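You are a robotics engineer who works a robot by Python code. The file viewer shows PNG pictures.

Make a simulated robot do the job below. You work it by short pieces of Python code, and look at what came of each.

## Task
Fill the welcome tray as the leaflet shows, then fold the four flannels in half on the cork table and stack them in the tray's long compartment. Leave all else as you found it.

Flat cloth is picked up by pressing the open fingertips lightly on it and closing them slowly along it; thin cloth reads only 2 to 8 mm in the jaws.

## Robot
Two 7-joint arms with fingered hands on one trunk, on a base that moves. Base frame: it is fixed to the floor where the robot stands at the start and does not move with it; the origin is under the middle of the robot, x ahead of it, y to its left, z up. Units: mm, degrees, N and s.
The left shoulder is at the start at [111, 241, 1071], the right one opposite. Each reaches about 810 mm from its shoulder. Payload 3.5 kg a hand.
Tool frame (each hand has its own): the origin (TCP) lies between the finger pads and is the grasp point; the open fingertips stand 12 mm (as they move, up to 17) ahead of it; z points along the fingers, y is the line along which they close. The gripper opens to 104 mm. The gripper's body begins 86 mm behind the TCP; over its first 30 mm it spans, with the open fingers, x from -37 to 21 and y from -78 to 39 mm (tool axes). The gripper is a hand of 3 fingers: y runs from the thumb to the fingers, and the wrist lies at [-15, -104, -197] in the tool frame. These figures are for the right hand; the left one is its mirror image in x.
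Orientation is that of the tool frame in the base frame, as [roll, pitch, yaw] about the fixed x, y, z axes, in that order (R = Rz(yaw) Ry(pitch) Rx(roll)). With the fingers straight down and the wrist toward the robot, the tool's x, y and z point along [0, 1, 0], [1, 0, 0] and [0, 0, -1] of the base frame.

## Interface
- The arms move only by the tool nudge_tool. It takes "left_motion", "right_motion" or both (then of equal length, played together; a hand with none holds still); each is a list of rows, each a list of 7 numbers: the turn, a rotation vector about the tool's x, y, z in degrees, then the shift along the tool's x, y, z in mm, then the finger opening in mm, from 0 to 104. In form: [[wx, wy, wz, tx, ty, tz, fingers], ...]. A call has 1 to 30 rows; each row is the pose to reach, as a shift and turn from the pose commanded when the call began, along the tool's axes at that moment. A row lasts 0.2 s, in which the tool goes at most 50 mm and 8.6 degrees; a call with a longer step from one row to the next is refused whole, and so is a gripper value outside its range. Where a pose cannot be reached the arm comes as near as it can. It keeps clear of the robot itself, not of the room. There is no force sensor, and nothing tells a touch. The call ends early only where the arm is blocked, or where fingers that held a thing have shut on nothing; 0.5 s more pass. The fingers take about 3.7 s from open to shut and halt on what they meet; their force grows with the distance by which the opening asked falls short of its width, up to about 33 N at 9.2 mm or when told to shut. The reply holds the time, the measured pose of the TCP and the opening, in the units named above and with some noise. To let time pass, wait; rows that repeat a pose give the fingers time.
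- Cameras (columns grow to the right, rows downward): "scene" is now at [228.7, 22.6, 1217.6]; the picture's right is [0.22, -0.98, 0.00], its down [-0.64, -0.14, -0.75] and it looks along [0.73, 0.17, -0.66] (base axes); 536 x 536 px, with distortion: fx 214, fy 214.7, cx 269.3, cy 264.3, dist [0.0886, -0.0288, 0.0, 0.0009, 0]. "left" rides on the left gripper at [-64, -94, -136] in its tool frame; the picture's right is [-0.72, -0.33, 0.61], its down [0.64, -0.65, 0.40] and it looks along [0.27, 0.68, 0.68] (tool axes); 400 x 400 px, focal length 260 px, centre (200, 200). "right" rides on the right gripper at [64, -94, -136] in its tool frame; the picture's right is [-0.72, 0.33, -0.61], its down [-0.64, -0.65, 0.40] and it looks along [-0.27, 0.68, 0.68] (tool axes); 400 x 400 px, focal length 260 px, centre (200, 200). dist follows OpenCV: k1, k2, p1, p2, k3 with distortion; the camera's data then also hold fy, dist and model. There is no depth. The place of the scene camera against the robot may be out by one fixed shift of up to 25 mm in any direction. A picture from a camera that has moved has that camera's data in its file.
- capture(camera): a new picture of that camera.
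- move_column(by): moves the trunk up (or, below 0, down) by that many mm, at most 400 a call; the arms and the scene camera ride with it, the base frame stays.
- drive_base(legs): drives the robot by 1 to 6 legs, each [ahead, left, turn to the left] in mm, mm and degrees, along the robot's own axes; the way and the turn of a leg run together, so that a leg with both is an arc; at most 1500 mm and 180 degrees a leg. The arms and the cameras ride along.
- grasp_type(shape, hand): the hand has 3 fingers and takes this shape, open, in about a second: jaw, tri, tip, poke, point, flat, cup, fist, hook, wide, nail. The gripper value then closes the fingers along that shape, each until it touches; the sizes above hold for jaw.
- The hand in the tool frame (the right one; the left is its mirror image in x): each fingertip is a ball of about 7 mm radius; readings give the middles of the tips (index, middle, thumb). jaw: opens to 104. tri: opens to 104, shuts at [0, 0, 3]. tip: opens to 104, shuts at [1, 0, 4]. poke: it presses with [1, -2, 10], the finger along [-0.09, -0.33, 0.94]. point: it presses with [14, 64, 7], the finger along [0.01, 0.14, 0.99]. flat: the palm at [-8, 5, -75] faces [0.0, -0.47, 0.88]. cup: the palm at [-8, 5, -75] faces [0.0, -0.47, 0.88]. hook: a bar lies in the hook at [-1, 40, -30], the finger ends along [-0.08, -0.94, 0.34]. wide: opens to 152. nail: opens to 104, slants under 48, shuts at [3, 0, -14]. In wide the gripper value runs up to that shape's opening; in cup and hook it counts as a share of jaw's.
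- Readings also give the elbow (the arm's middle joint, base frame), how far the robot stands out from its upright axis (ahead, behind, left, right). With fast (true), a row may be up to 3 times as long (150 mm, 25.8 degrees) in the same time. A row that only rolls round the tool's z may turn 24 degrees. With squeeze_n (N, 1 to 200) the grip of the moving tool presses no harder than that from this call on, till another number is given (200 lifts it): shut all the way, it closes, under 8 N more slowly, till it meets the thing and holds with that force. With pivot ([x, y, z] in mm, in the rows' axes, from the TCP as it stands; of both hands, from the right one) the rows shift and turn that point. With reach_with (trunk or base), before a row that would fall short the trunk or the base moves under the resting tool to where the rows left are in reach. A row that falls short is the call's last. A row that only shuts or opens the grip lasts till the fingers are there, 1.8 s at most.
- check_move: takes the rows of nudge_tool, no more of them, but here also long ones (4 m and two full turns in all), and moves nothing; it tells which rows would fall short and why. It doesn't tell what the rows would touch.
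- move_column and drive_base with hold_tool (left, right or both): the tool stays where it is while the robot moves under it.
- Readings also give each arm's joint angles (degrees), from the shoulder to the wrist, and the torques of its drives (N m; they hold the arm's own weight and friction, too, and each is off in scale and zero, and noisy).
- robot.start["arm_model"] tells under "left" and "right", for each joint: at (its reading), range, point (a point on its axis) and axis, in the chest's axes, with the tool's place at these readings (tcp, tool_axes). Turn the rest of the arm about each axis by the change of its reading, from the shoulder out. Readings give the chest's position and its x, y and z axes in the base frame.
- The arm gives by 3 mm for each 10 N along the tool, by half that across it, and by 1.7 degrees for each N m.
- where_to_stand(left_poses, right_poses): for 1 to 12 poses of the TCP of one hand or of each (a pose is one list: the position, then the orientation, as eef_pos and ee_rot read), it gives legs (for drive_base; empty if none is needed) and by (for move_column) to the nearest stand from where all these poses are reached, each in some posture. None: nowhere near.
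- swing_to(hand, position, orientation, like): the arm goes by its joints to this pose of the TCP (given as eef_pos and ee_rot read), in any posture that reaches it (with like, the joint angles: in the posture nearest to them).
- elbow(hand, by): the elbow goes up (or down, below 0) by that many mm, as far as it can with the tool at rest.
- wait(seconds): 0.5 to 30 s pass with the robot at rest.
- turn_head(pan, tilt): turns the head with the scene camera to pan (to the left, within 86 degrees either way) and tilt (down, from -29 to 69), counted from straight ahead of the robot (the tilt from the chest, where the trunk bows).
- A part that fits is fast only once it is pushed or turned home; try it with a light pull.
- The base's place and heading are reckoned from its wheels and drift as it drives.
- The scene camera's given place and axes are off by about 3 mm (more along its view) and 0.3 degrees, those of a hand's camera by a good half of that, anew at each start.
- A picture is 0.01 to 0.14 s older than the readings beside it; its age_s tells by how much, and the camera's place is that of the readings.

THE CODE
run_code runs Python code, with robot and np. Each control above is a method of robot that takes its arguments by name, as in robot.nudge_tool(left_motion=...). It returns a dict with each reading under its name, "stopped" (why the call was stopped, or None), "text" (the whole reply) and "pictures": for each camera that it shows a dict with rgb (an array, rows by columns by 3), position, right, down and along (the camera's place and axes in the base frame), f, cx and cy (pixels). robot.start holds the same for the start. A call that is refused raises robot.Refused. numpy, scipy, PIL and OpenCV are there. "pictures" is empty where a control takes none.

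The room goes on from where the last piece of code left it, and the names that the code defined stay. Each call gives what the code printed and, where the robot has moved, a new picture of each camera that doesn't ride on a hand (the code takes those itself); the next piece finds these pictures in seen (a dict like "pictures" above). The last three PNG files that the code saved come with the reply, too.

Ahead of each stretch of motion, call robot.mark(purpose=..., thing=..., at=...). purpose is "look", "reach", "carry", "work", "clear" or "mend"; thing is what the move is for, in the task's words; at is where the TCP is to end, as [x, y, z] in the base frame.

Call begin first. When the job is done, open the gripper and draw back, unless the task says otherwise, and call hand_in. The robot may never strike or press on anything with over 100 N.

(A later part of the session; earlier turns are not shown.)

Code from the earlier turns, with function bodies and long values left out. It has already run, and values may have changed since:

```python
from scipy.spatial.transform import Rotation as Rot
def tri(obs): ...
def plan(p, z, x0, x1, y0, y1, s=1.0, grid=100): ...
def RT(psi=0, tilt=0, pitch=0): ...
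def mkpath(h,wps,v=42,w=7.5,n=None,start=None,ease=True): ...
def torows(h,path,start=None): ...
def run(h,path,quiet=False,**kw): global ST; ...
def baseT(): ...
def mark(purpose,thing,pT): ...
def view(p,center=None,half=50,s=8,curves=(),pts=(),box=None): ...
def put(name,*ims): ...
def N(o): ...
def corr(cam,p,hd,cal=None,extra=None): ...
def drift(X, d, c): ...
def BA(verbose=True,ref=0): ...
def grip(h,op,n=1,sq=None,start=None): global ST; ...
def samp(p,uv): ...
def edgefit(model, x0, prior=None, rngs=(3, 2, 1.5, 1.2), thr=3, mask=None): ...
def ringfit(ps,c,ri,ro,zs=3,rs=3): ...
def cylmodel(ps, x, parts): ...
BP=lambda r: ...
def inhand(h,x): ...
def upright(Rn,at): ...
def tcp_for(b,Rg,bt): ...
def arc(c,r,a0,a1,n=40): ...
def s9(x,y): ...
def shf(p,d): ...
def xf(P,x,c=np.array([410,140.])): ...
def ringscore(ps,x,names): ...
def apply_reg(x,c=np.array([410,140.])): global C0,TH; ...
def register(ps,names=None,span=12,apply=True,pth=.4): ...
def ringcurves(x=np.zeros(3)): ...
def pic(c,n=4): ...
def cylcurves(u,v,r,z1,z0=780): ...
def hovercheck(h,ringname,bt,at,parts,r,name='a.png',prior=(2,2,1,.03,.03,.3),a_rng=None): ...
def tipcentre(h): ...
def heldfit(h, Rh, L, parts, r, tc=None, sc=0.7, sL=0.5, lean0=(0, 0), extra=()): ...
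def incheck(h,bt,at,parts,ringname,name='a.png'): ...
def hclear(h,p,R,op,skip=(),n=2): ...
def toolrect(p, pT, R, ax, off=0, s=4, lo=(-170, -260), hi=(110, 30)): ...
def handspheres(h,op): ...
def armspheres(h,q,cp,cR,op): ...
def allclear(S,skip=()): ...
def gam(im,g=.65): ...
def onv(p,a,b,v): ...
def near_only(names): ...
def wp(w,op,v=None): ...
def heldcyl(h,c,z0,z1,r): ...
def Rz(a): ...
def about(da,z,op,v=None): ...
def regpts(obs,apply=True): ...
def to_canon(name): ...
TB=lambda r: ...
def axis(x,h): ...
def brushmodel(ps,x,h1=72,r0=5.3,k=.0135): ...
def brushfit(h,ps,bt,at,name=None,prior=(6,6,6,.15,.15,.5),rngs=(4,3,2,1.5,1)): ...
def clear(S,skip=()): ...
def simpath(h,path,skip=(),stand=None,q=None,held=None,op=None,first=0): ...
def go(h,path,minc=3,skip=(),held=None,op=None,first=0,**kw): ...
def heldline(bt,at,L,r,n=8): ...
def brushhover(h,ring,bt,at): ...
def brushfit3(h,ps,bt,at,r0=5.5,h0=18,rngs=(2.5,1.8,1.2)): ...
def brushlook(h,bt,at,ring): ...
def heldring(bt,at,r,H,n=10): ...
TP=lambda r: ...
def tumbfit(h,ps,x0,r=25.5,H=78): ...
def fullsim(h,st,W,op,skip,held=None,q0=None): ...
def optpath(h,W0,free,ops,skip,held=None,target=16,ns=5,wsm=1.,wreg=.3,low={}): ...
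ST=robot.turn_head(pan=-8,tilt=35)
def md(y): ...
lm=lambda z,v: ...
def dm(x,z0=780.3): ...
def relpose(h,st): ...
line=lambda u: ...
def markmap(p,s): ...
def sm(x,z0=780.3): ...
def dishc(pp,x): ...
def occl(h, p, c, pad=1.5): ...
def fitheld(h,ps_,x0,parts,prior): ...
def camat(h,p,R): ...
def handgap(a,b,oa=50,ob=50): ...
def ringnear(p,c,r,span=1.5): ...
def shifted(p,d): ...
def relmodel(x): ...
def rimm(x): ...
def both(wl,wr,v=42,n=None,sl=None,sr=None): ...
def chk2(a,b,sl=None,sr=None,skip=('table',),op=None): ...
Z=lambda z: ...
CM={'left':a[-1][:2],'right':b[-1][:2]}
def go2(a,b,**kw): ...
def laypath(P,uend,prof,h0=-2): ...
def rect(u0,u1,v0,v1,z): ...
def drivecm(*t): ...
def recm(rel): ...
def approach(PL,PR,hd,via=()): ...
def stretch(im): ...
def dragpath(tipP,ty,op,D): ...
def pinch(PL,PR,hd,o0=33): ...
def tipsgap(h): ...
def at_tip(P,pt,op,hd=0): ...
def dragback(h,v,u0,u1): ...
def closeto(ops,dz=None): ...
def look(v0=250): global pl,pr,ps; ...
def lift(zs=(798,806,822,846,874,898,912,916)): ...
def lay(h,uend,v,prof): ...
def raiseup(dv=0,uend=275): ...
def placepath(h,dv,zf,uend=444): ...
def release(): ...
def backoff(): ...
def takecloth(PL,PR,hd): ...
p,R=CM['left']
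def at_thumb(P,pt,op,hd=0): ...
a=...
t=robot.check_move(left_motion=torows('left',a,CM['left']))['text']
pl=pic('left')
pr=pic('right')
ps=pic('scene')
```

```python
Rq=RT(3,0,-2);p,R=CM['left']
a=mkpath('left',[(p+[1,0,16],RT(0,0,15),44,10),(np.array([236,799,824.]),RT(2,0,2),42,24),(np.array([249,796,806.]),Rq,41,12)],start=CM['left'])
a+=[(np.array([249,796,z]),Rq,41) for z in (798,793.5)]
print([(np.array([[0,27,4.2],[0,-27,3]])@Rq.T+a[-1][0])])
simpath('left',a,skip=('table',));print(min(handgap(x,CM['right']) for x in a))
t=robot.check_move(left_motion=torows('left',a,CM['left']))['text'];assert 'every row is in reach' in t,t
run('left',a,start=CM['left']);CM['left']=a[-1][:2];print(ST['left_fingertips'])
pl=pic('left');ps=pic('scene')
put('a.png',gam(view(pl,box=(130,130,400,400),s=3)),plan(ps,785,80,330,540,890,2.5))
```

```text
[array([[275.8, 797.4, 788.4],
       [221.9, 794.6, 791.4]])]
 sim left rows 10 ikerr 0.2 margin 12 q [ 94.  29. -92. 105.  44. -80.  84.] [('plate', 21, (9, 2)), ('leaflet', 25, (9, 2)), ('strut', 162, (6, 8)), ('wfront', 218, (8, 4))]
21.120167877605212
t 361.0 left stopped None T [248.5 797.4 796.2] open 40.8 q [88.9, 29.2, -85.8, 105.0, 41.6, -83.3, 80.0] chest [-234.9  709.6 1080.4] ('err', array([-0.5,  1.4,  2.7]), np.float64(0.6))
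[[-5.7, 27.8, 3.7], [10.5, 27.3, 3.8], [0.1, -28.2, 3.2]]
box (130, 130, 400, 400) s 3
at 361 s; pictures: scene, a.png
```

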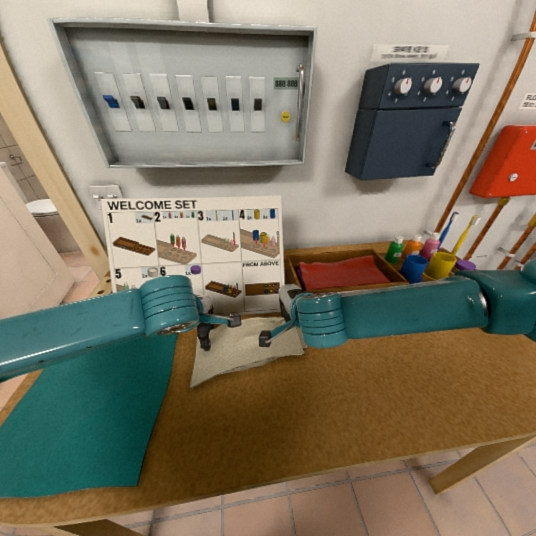

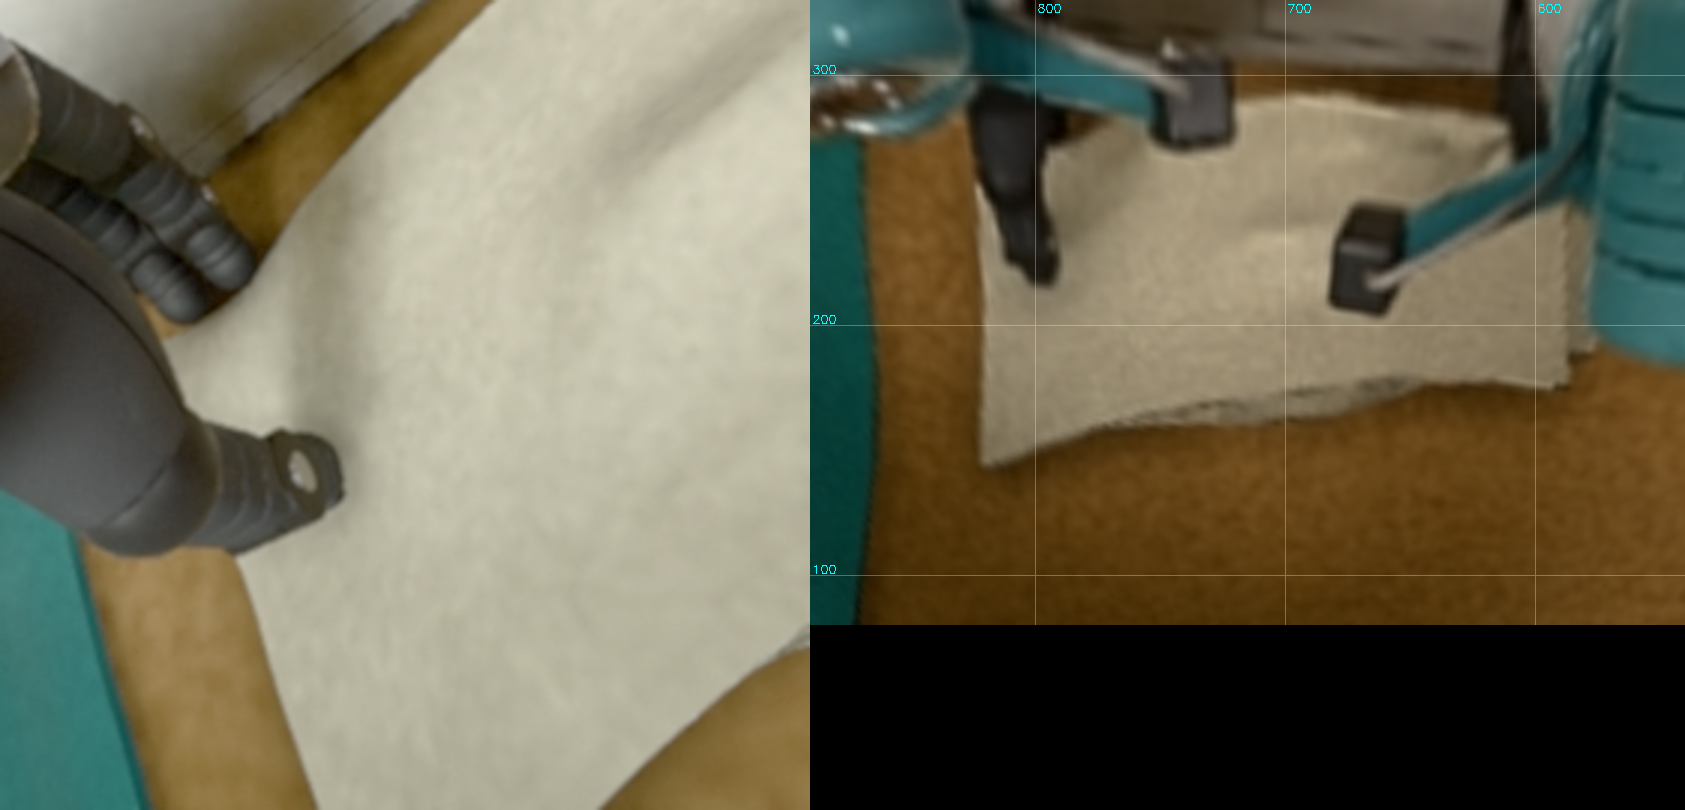

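```python
p,R=CM['left']
a=[(p+[1,0,.3],R,o) for o in (37,33,29,25,20,15,10,0,0)]
run('left',a,start=CM['left'],squeeze_n=25);CM['left']=a[-1][:2];print(ST['left_fingertips'],tipsgap('left'))
pl=pic('left');ps=pic('scene')
put('a.png',gam(view(pl,box=(130,130,400,400),s=3)),plan(ps,785,80,330,540,890,2.5))
```

```text
t 363.4 left stopped None T [249.7 797.4 797.2] open 12.3 q [89.0, 29.2, -85.8, 104.9, 41.6, -83.2, 79.8] chest [-235.1  709.7 1080.4] ('err', array([-0.3,  1.4,  3.4]), np.float64(0.63))
[[-7.5, 11.4, 3.4], [10.8, 13.1, 2.6], [-1.7, -8.0, 1.2]] [20.4 24.6]
box (130, 130, 400, 400) s 3
at 363 s; pictures: scene, a.png
```

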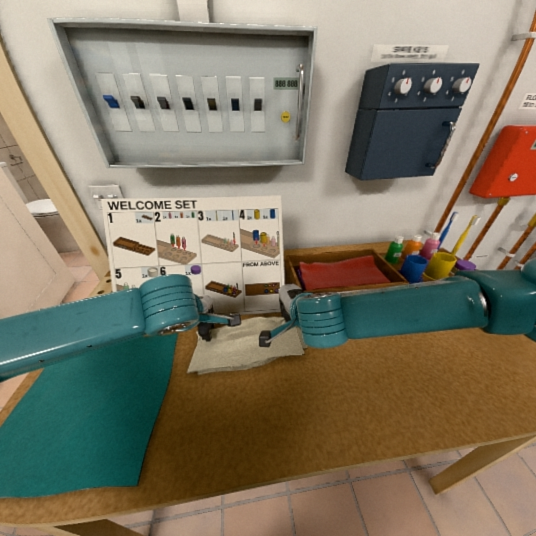

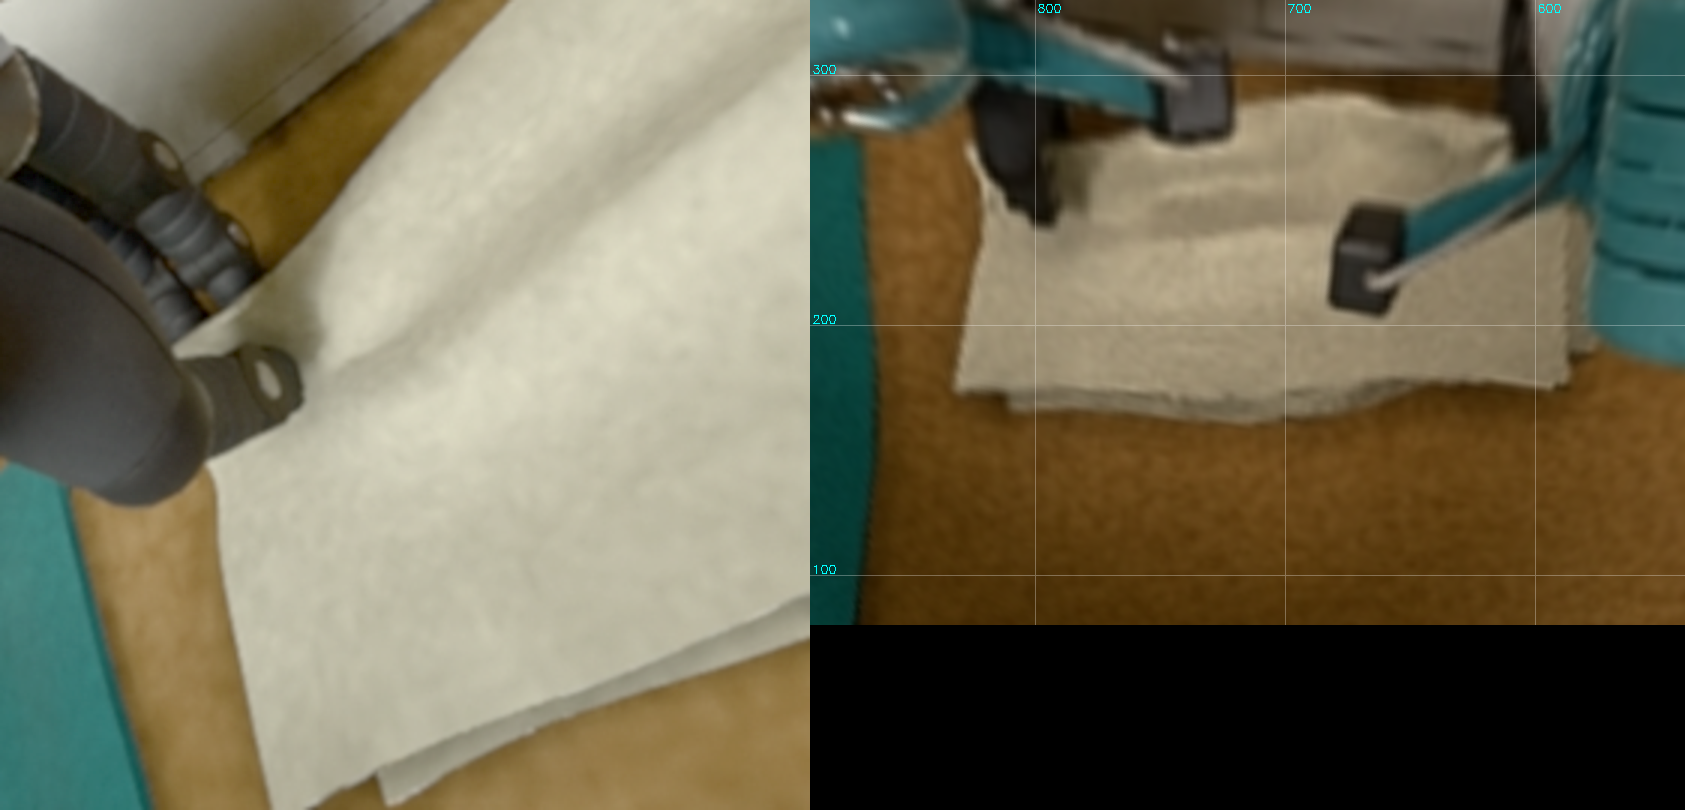

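```python
import inspect
print(CM)
print(baseT() if callable(baseT) else baseT)
```

```text
{'left': (array([250. , 796. , 793.8]), array([[-0.1,  1. , -0. ],
       [ 1. ,  0.1, -0. ],
       [ 0. , -0. , -1. ]])), 'right': (array([268., 608., 801.]), array([[ 0. ,  1. ,  0.2],
       [ 1. , -0. , -0. ],
       [ 0. ,  0.2, -1. ]]))}
[-323.6  709.9   -0.2]
at 363 s; pictures: none, as the robot has not moved
```

```python
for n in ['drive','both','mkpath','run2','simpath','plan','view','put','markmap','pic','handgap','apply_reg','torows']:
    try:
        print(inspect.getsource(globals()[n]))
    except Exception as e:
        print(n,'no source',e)
look(540)
put('c.png',gam(view(ps,s=1.6)))
```

```text
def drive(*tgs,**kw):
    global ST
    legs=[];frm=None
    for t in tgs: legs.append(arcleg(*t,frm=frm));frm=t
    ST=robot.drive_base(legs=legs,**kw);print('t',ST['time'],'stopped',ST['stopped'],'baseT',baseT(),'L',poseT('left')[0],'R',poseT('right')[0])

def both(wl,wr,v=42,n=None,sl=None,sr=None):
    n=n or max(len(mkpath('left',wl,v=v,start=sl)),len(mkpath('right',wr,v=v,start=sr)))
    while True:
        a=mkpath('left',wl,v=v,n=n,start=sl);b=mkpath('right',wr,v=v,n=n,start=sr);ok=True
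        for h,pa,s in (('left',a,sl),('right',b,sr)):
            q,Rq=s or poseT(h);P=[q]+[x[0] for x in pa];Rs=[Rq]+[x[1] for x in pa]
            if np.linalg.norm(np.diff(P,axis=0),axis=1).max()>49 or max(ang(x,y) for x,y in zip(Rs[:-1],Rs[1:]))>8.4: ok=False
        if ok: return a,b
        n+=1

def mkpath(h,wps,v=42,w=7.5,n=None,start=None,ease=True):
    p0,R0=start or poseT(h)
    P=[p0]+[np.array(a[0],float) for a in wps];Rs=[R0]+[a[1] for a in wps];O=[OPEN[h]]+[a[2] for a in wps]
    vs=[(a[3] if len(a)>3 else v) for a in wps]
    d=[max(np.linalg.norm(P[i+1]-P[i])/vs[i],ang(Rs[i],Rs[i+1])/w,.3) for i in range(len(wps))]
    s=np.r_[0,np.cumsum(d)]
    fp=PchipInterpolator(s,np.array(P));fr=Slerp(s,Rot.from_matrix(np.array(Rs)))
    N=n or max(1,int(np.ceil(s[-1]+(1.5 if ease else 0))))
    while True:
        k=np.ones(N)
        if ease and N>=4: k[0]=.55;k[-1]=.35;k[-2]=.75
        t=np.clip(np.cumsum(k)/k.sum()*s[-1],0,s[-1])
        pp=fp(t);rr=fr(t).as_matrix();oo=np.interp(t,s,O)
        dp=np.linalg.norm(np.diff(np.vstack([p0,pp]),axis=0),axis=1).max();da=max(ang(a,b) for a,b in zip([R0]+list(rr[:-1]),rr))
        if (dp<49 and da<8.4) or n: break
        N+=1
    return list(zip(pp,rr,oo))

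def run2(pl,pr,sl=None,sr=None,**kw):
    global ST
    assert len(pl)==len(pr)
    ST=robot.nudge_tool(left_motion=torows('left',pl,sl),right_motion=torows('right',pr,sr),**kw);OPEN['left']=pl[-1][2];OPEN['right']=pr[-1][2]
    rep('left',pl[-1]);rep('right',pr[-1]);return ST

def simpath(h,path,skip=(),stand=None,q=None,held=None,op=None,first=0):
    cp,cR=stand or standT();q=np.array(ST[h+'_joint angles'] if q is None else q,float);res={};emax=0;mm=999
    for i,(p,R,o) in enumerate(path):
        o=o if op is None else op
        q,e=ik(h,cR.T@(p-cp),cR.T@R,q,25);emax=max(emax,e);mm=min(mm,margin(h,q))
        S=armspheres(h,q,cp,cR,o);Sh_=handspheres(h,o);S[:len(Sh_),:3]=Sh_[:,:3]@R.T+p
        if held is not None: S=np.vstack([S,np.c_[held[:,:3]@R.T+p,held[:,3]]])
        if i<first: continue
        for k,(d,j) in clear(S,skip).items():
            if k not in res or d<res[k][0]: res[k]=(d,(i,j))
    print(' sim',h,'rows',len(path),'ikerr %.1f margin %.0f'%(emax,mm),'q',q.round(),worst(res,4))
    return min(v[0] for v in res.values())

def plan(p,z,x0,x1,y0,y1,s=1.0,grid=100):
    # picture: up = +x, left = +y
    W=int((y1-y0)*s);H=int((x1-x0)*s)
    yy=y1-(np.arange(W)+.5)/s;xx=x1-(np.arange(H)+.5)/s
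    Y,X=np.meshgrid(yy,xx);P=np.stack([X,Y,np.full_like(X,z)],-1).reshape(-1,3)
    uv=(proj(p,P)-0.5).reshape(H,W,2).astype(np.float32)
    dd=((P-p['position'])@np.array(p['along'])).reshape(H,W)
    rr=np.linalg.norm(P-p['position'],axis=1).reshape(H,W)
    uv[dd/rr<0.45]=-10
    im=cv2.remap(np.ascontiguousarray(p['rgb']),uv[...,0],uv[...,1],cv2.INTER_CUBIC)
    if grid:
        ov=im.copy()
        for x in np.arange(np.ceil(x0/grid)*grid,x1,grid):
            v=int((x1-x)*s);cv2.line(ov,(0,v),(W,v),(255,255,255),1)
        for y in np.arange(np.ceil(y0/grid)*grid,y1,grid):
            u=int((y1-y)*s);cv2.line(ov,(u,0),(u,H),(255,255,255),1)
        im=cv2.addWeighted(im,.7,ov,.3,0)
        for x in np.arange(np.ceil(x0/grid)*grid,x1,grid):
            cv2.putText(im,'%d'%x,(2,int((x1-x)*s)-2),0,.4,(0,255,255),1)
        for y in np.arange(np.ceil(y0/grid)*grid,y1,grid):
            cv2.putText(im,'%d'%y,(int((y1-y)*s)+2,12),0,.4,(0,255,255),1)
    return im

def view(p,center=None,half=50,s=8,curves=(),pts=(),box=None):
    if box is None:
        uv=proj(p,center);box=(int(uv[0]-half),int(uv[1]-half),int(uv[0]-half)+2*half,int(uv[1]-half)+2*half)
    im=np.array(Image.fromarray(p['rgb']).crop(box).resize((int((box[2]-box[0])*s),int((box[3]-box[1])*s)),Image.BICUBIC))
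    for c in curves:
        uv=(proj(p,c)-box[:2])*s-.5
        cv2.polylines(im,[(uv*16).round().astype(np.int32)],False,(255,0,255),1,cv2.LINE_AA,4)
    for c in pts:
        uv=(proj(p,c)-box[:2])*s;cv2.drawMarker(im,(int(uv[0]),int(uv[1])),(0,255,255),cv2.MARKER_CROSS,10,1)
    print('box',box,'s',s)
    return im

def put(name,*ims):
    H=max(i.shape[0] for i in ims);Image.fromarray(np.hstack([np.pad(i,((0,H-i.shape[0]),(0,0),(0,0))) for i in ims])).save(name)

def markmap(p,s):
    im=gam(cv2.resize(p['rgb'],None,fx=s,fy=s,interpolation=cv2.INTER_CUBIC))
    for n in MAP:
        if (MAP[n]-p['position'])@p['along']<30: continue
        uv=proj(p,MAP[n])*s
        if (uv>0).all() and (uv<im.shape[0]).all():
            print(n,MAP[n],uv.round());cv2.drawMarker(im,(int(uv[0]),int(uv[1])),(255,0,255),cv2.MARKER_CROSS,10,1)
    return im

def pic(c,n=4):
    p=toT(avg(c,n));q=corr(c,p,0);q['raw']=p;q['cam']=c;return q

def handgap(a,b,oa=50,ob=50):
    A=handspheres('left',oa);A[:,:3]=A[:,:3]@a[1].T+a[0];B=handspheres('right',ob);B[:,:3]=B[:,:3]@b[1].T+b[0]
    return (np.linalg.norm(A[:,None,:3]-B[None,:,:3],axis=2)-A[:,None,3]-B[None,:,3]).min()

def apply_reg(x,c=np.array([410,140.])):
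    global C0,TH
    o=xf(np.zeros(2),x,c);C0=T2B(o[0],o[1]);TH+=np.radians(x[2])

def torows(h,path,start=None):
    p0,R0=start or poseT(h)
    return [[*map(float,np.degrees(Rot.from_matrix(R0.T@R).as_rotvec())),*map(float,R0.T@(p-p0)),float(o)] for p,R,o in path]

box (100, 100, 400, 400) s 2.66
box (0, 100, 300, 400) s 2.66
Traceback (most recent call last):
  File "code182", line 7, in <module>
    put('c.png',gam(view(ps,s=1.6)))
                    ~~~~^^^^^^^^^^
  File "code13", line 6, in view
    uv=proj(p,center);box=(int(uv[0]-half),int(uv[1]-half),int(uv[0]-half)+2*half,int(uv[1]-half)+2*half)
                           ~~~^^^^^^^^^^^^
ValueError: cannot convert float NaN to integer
at 363 s; pictures: a.png, b.png
```

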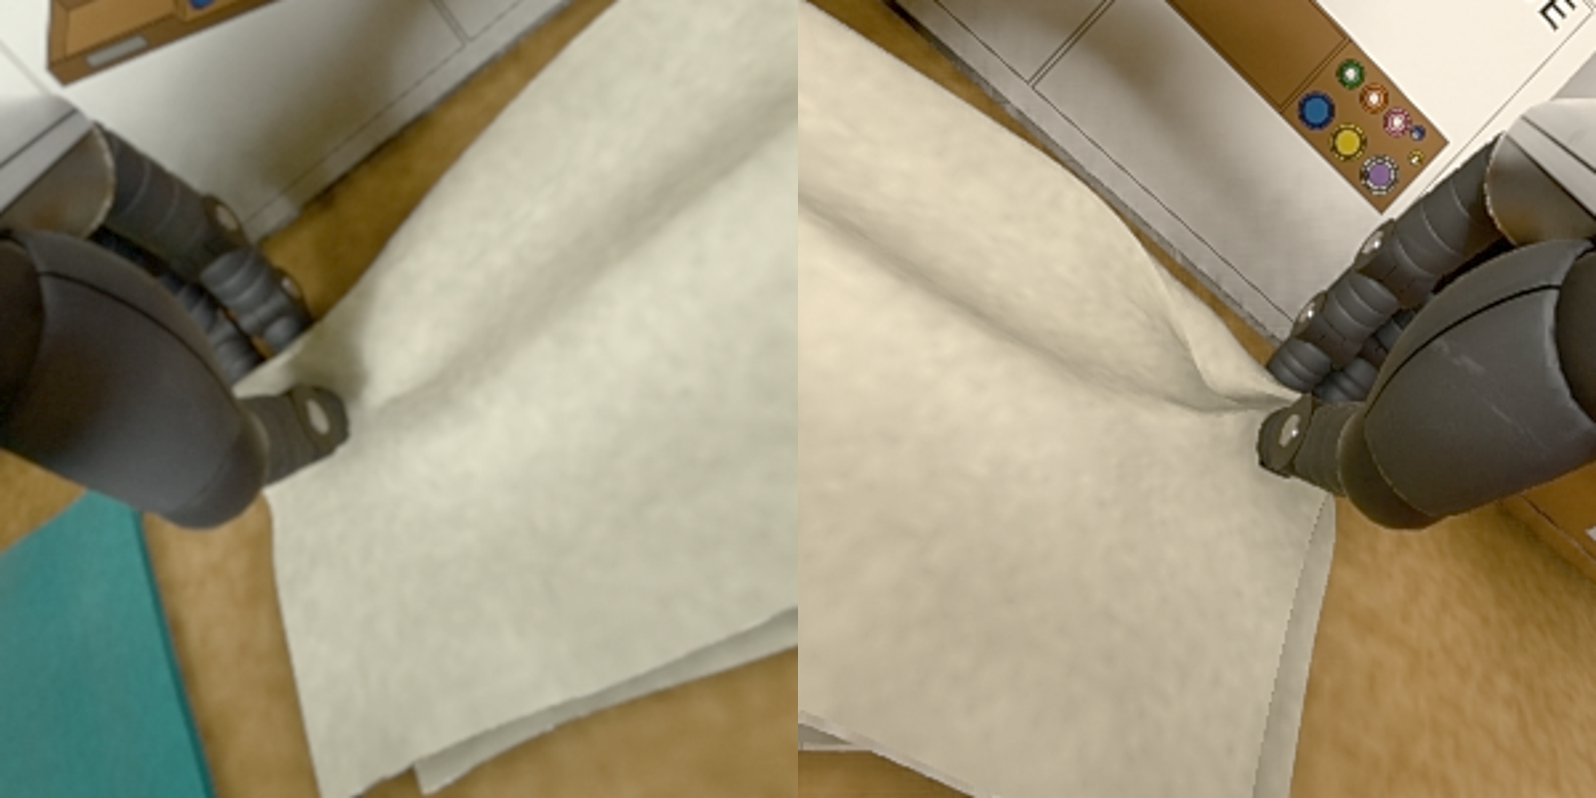

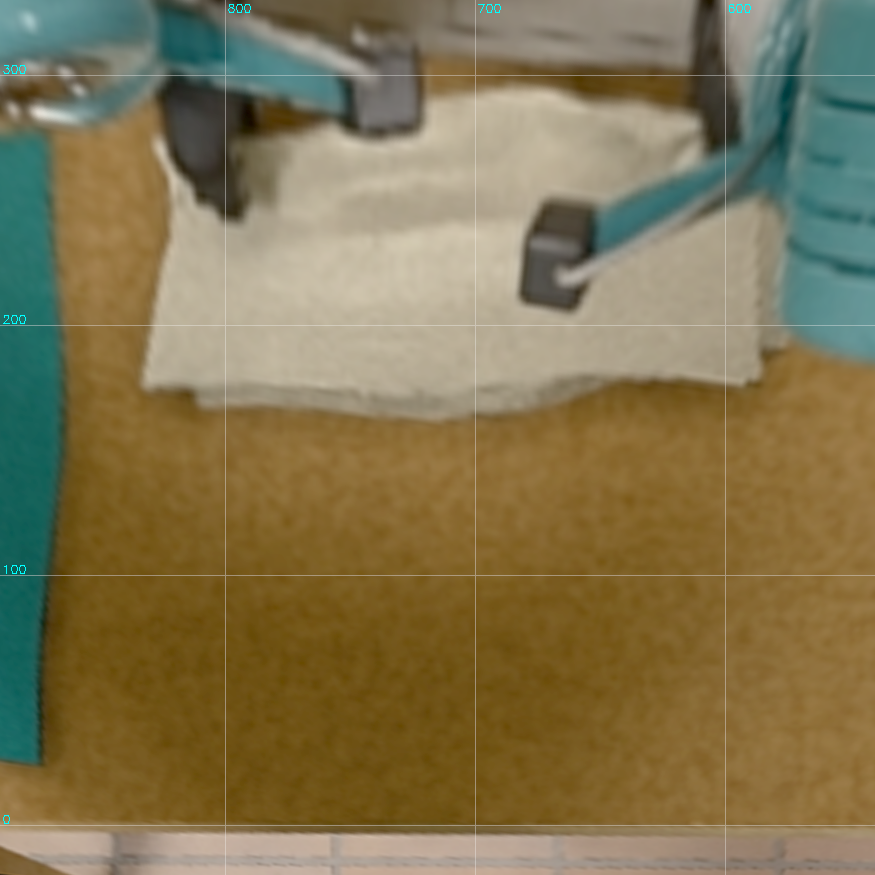

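```python
mark('carry','cream flannel',(258,702,925))
pL,RL_=CM['left'];pR,RR_=CM['right']
hL=Rot.from_matrix(RL_@RT().T).as_euler('zyx',degrees=True)[0];hR=Rot.from_matrix(RR_@RT().T).as_euler('zyx',degrees=True)[0]
print(hL,hR)
wl=[(np.array([247,796,828.]),RT(hL,0,0),0,22),(np.array([256,797,916.]),RT(hL,0,2),0,32)]
wr=[(np.array([260,608,838.]),RT(hR,0,8),0,22),(np.array([256,608,925.]),RT(hR,0,2),0,32)]
a,b=both(wl,wr,sl=CM['left'],sr=CM['right'])
d,g,ok=chk2(a,b,CM['left'],CM['right'],op=8);assert ok and d>3
go2(a,b);print(tipsgap('left'),tipsgap('right'))
pl=pic('left');pr=pic('right');ps=pic('scene')
put('a.png',gam(view(pl,box=(0,0,400,400),s=2)),gam(view(pr,box=(0,0,400,400),s=2)))
put('b.png',gam(view(ps,box=(130,170,430,470),s=3)))
```

```text
3.0018252894798727 -0.41238632090769833
 sim left rows 6 ikerr 0.1 margin 28 q [110.  30. -90. 108.  56. -86.  83.] [('leaflet', 41, (0, 4)), ('plate', 42, (0, 2)), ('strut', 135, (5, 4)), ('wfront', 218, (0, 4))]
 sim right rows 6 ikerr 0.0 margin 32 q [111.  32. -90. 109.  58. -83.  78.] [('wfront', 31, (0, 13)), ('wleft', 31, (0, 13)), ('leaflet', 32, (0, 9)), ('plate', 34, (0, 0))]
 gap 12 every row is in reach
t 365.1 left stopped None T [255.2 797.8 916.8] open 8.5 q [100.9, 29.4, -78.6, 108.2, 52.0, -92.4, 76.7] chest [-233.9  709.6 1079.4] ('err', array([-0.8,  0.8,  0.8]), np.float64(0.94))
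t 365.1 right stopped None T [255.1 607.4 925.5] open 1.8 q [111.7, 32.6, -90.2, 109.4, 58.7, -82.9, 78.9] chest [-233.9  709.6 1079.4] ('err', array([-0.9, -0.6,  0.5]), np.float64(0.14))
[19.9 21.2] [19.2 22.8]
box (0, 0, 400, 400) s 2
box (0, 0, 400, 400) s 2
box (130, 170, 430, 470) s 3
at 367 s; pictures: scene, a.png, b.png
```

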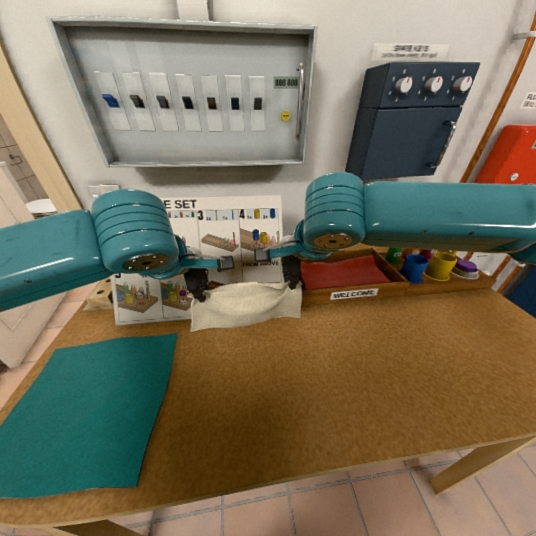

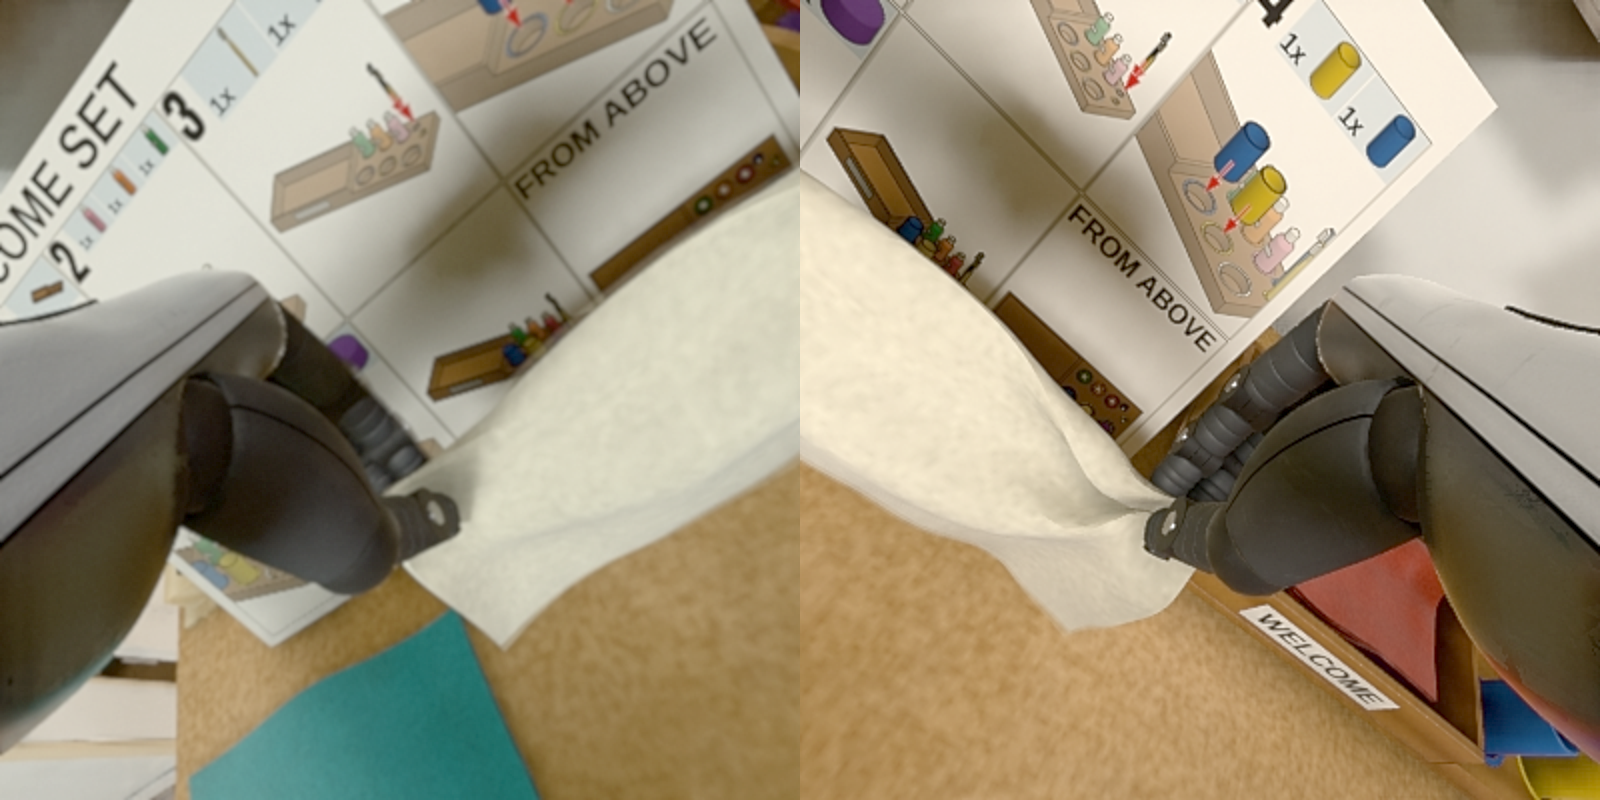

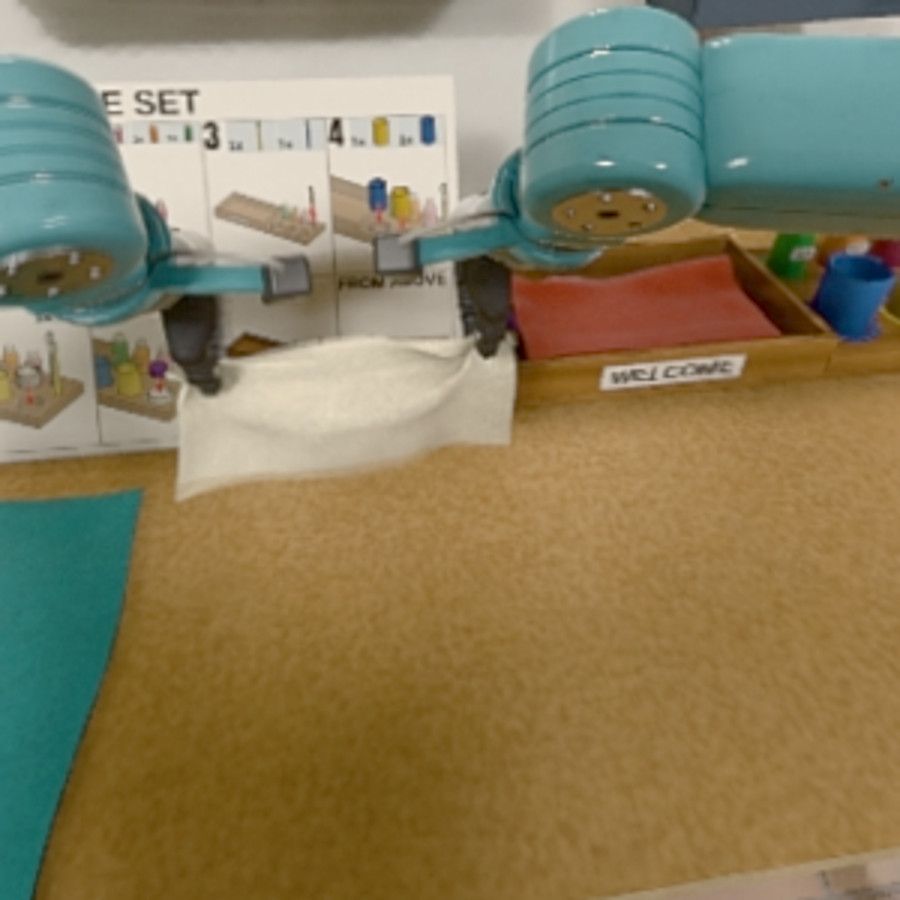

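```python
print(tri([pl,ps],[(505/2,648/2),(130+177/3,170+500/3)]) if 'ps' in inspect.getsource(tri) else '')
```

```text
at 367 s; pictures: none, as the robot has not moved
```

```python
print(tri([(pl,505/2,648/2),(ps,130+177/3,170+500/3)]))
print(tri([(pr,(1068-800)/2,632/2),(ps,130+511/3,170+442/3)]))
print(tri([(pl,405/2,566/2),(ps,130+180/3,170+396/3)]))
print(tri([(pr,(1194-800)/2,570/2),(ps,130+517/3,170+355/3)]))
```

```text
(array([230.1, 831. , 823.7]), [1.8, 1.8])
(array([235.4, 585.3, 831.8]), [2.0, 2.0])
(array([237.6, 811.4, 915.8]), [1.4, 1.4])
(array([251.4, 581. , 905.3]), [0.7, 0.7])
at 367 s; pictures: none, as the robot has not moved
```

```python
b0=baseT();print(b0)
mark('carry','cream flannel',(256,408,921))
rel=drivecm((-325,b0[1]-(707-412),0))
pl=pic('left');pr=pic('right');ps=pic('scene')
x=register([pr,ps],['white','yellow'],apply=False)
def rectc(u0,u1,v0,v1,z): return np.array([[u0,v0,z],[u1,v0,z],[u1,v1,z],[u0,v1,z],[u0,v0,z]],float)
def dens(c,n=10): return np.vstack([np.linspace(a,b,n) for a,b in zip(c[:-1],c[1:])])
cv=[dens(rectc(323,488,269,555,832))]
put('a.png',gam(view(pl,box=(0,0,400,400),s=2,curves=cv)),gam(view(pr,box=(0,0,400,400),s=2,curves=cv)))
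put('b.png',gam(view(ps,box=(130,170,430,470),s=3,curves=cv)))
print(tipsgap('left'),tipsgap('right'))
```

```text
[-323.6  709.9   -0.2]
t 369.1 stopped None baseT [-327.8  414.2   -0.1] L [251.3 501.5 916.5] R [251.4 310.8 925.4]
  edgefit n [30, 28, 14, 17, 13, 39, 12, 34] med px 0.16
reg (np.float32(27.797478), np.int64(-4), np.int64(-2)) [-3.82 -1.62  0.13]
box (0, 0, 400, 400) s 2
box (0, 0, 400, 400) s 2
box (130, 170, 430, 470) s 3
[17.2 25.7] [19.2 22.8]
at 370 s; pictures: scene, a.png, b.png
```

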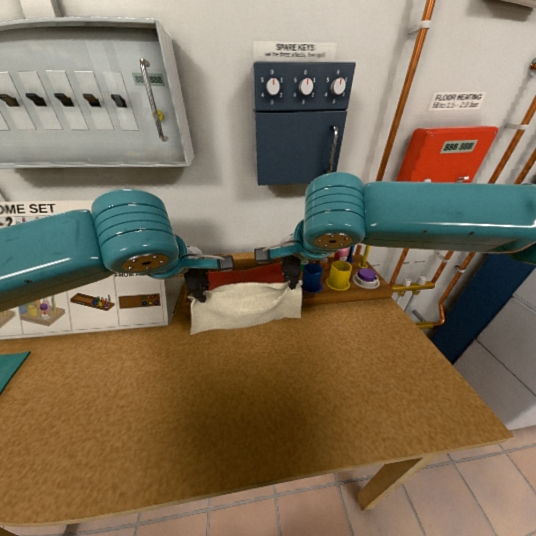

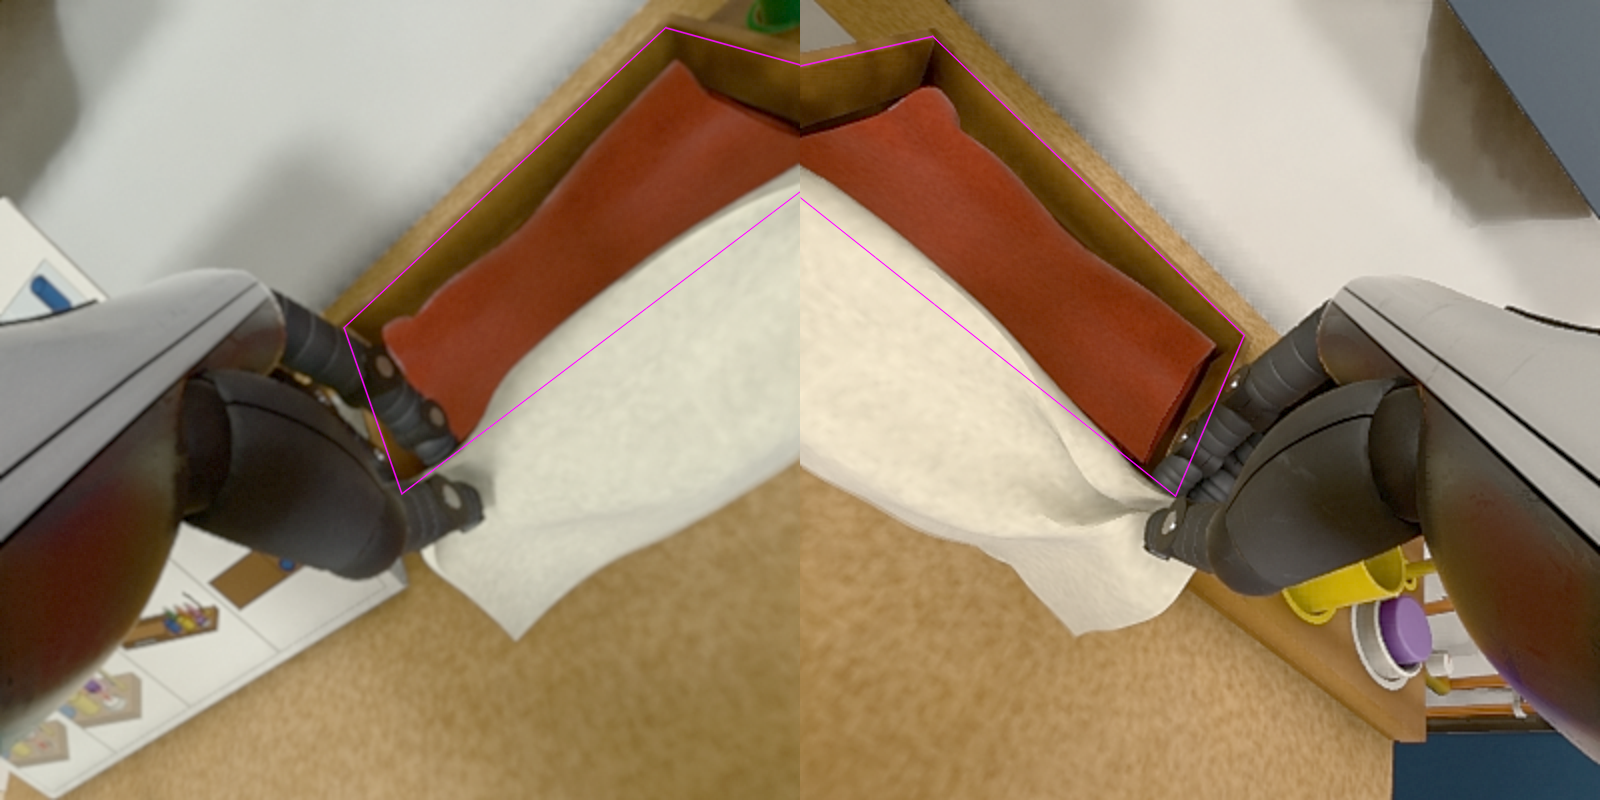

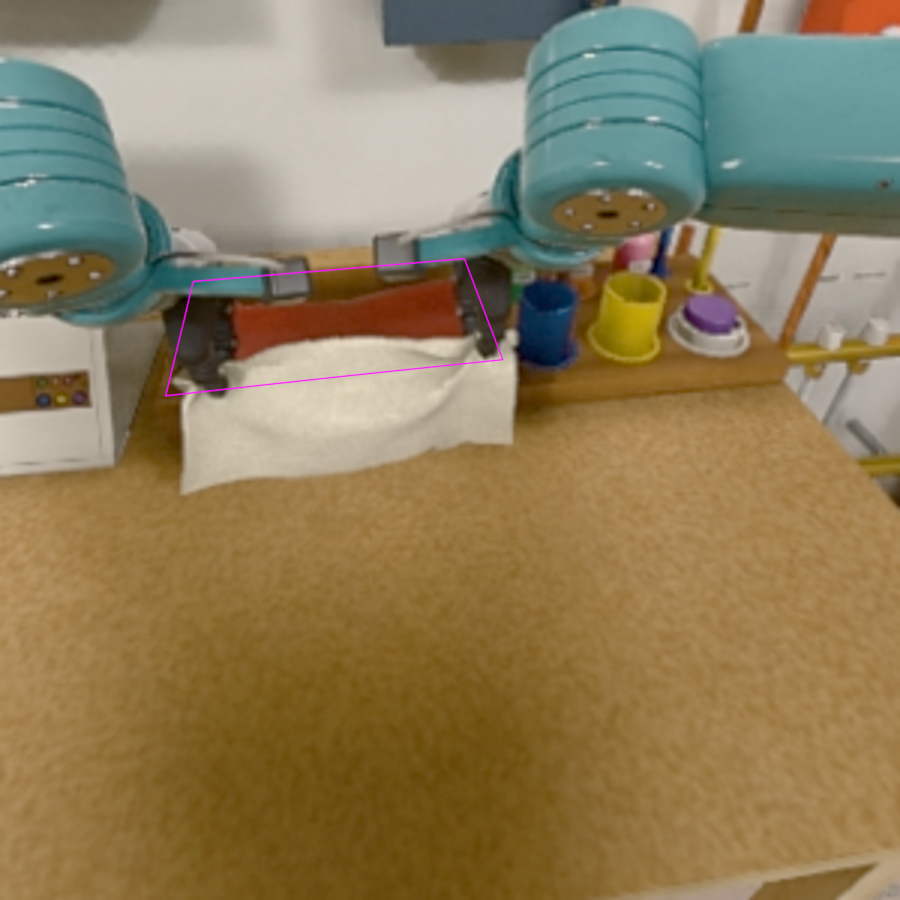

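```python
apply_reg(x);recm(rel);print(baseT(),CM['left'][0],CM['right'][0],ST['left_fingertips'],ST['right_fingertips'])
pl=pic('left');pr=pic('right');ps=pic('scene')
print(tri([(pl,516/2,640/2),(ps,130+182/3,170+494/3)]))
print(tri([(pr,(1076-800)/2,636/2),(ps,130+513/3,170+442/3)]))
print(tri([(pl,678/2,60/2),(pr,(1215-800)/2,345/2)]))
cv=[dens(rectc(323,488,269,555,832))]
put('a.png',gam(view(pl,box=(0,0,400,400),s=2,curves=cv)),gam(view(pr,box=(0,0,400,400),s=2,curves=cv)))
```

```text
[-323.4  417.6   -0.2] [256.7 502.7 915.7] [256.6 313.4 924.9] [[-13.1, 7.6, 3.6], [13.0, 4.8, 1.2], [-8.7, -9.0, 2.5]] [[4.8, 7.5, 3.2], [-11.0, 10.4, 5.2], [-2.0, -10.5, 3.4]]
(array([231.8, 530.7, 826.5]), [0.2, 0.2])
(array([235.8, 287.8, 831.8]), [0.7, 0.7])
(array([444.9, 292.8, 841.2]), [0.4, 0.4])
box (0, 0, 400, 400) s 2
box (0, 0, 400, 400) s 2
at 370 s; pictures: a.png
```

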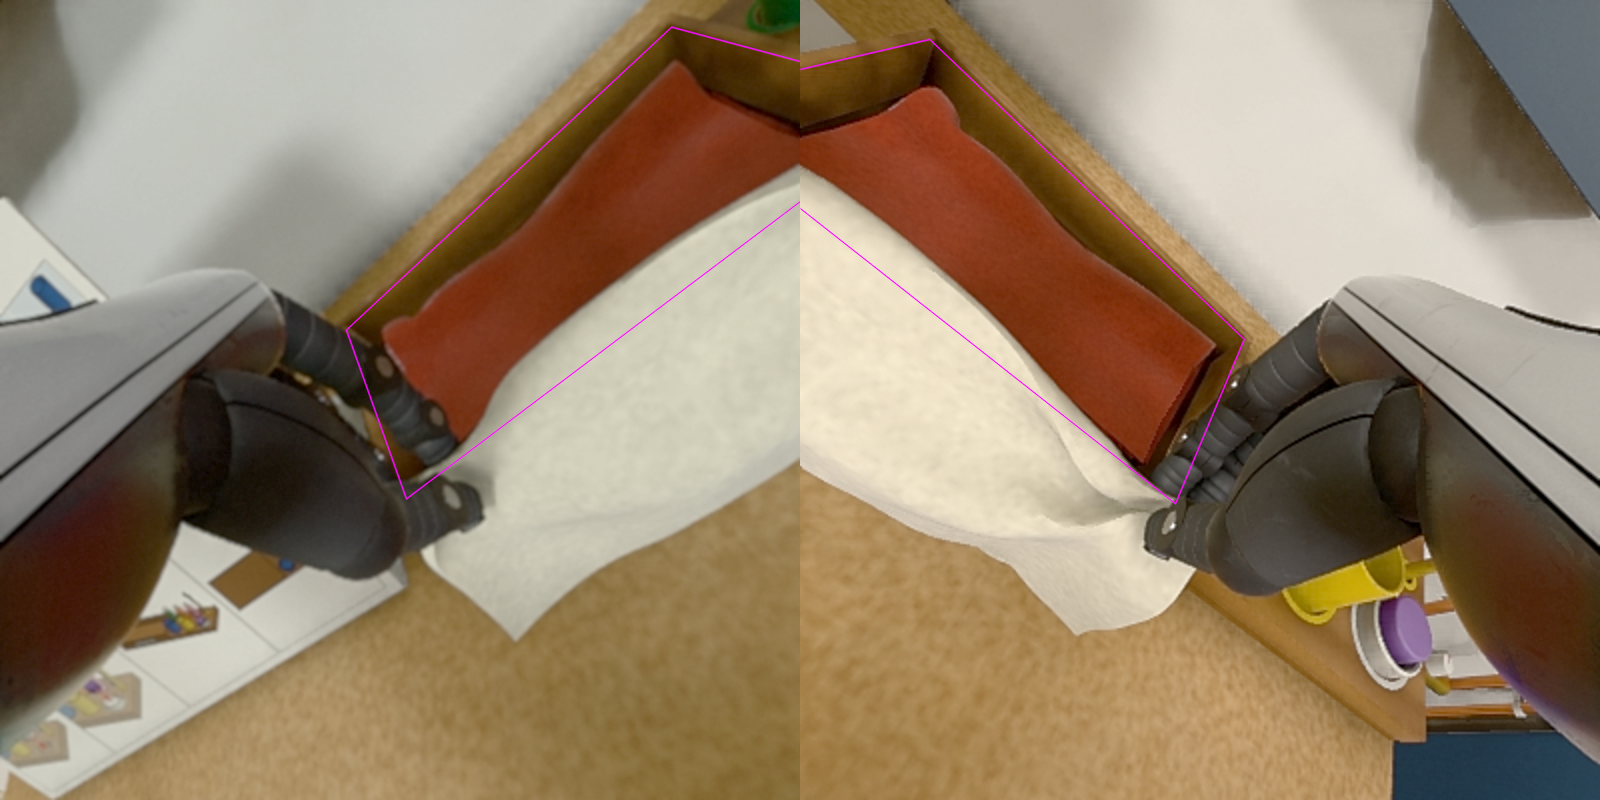

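```python
mark('carry','cream flannel',(441,413,840))
a=placepath('left',5,840,439);b=placepath('right',5,840,442)
d,g,ok=chk2(a,b,CM['left'],CM['right'],op=8);assert ok and d>3
go2(a,b);print(tipsgap('left'),tipsgap('right'))
pl=pic('left');pr=pic('right');ps=pic('scene')
put('a.png',gam(view(pl,box=(0,0,400,400),s=2,curves=cv)),gam(view(pr,box=(0,0,400,400),s=2,curves=cv)))
put('b.png',gam(view(ps,box=(130,170,430,470),s=3,curves=cv)))
```

```text
sim left rows 8 ikerr 0.0 margin 29 q [ 93.  15. -84.  64.  33. -59.  66.] [('wleft', 27, (7, 9)), ('wback', 28, (7, 1)), ('tfloor', 34, (7, 18)), ('leaflet', 50, (7, 33))]
 sim right rows 8 ikerr 0.0 margin 37 q [ 95.  15. -87.  62.  36. -55.  63.] [('wback', 26, (7, 1)), ('wright', 30, (7, 9)), ('tfloor', 34, (7, 18)), ('trayblock', 43, (7, 9))]
 gap 11 every row is in reach
t 372.5 left stopped None T [437.5 506.4 839.5] open 1.3 q [93.5, 15.3, -84.3, 63.6, 34.3, -58.5, 65.0] chest [-233.8  415.7 1079.9] ('err', array([-1.5, -1.4, -0.5]), np.float64(1.04))
t 372.5 right stopped None T [441.1 317.3 841.4] open 1.3 q [99.0, 15.3, -94.8, 62.5, 40.6, -52.2, 67.8] chest [-233.8  415.7 1079.9] ('err', array([-0.9, -1.1,  1.4]), np.float64(0.14))
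[16.1 24.3] [19.2 23.1]
box (0, 0, 400, 400) s 2
box (0, 0, 400, 400) s 2
box (130, 170, 430, 470) s 3
at 373 s; pictures: scene, a.png, b.png
```

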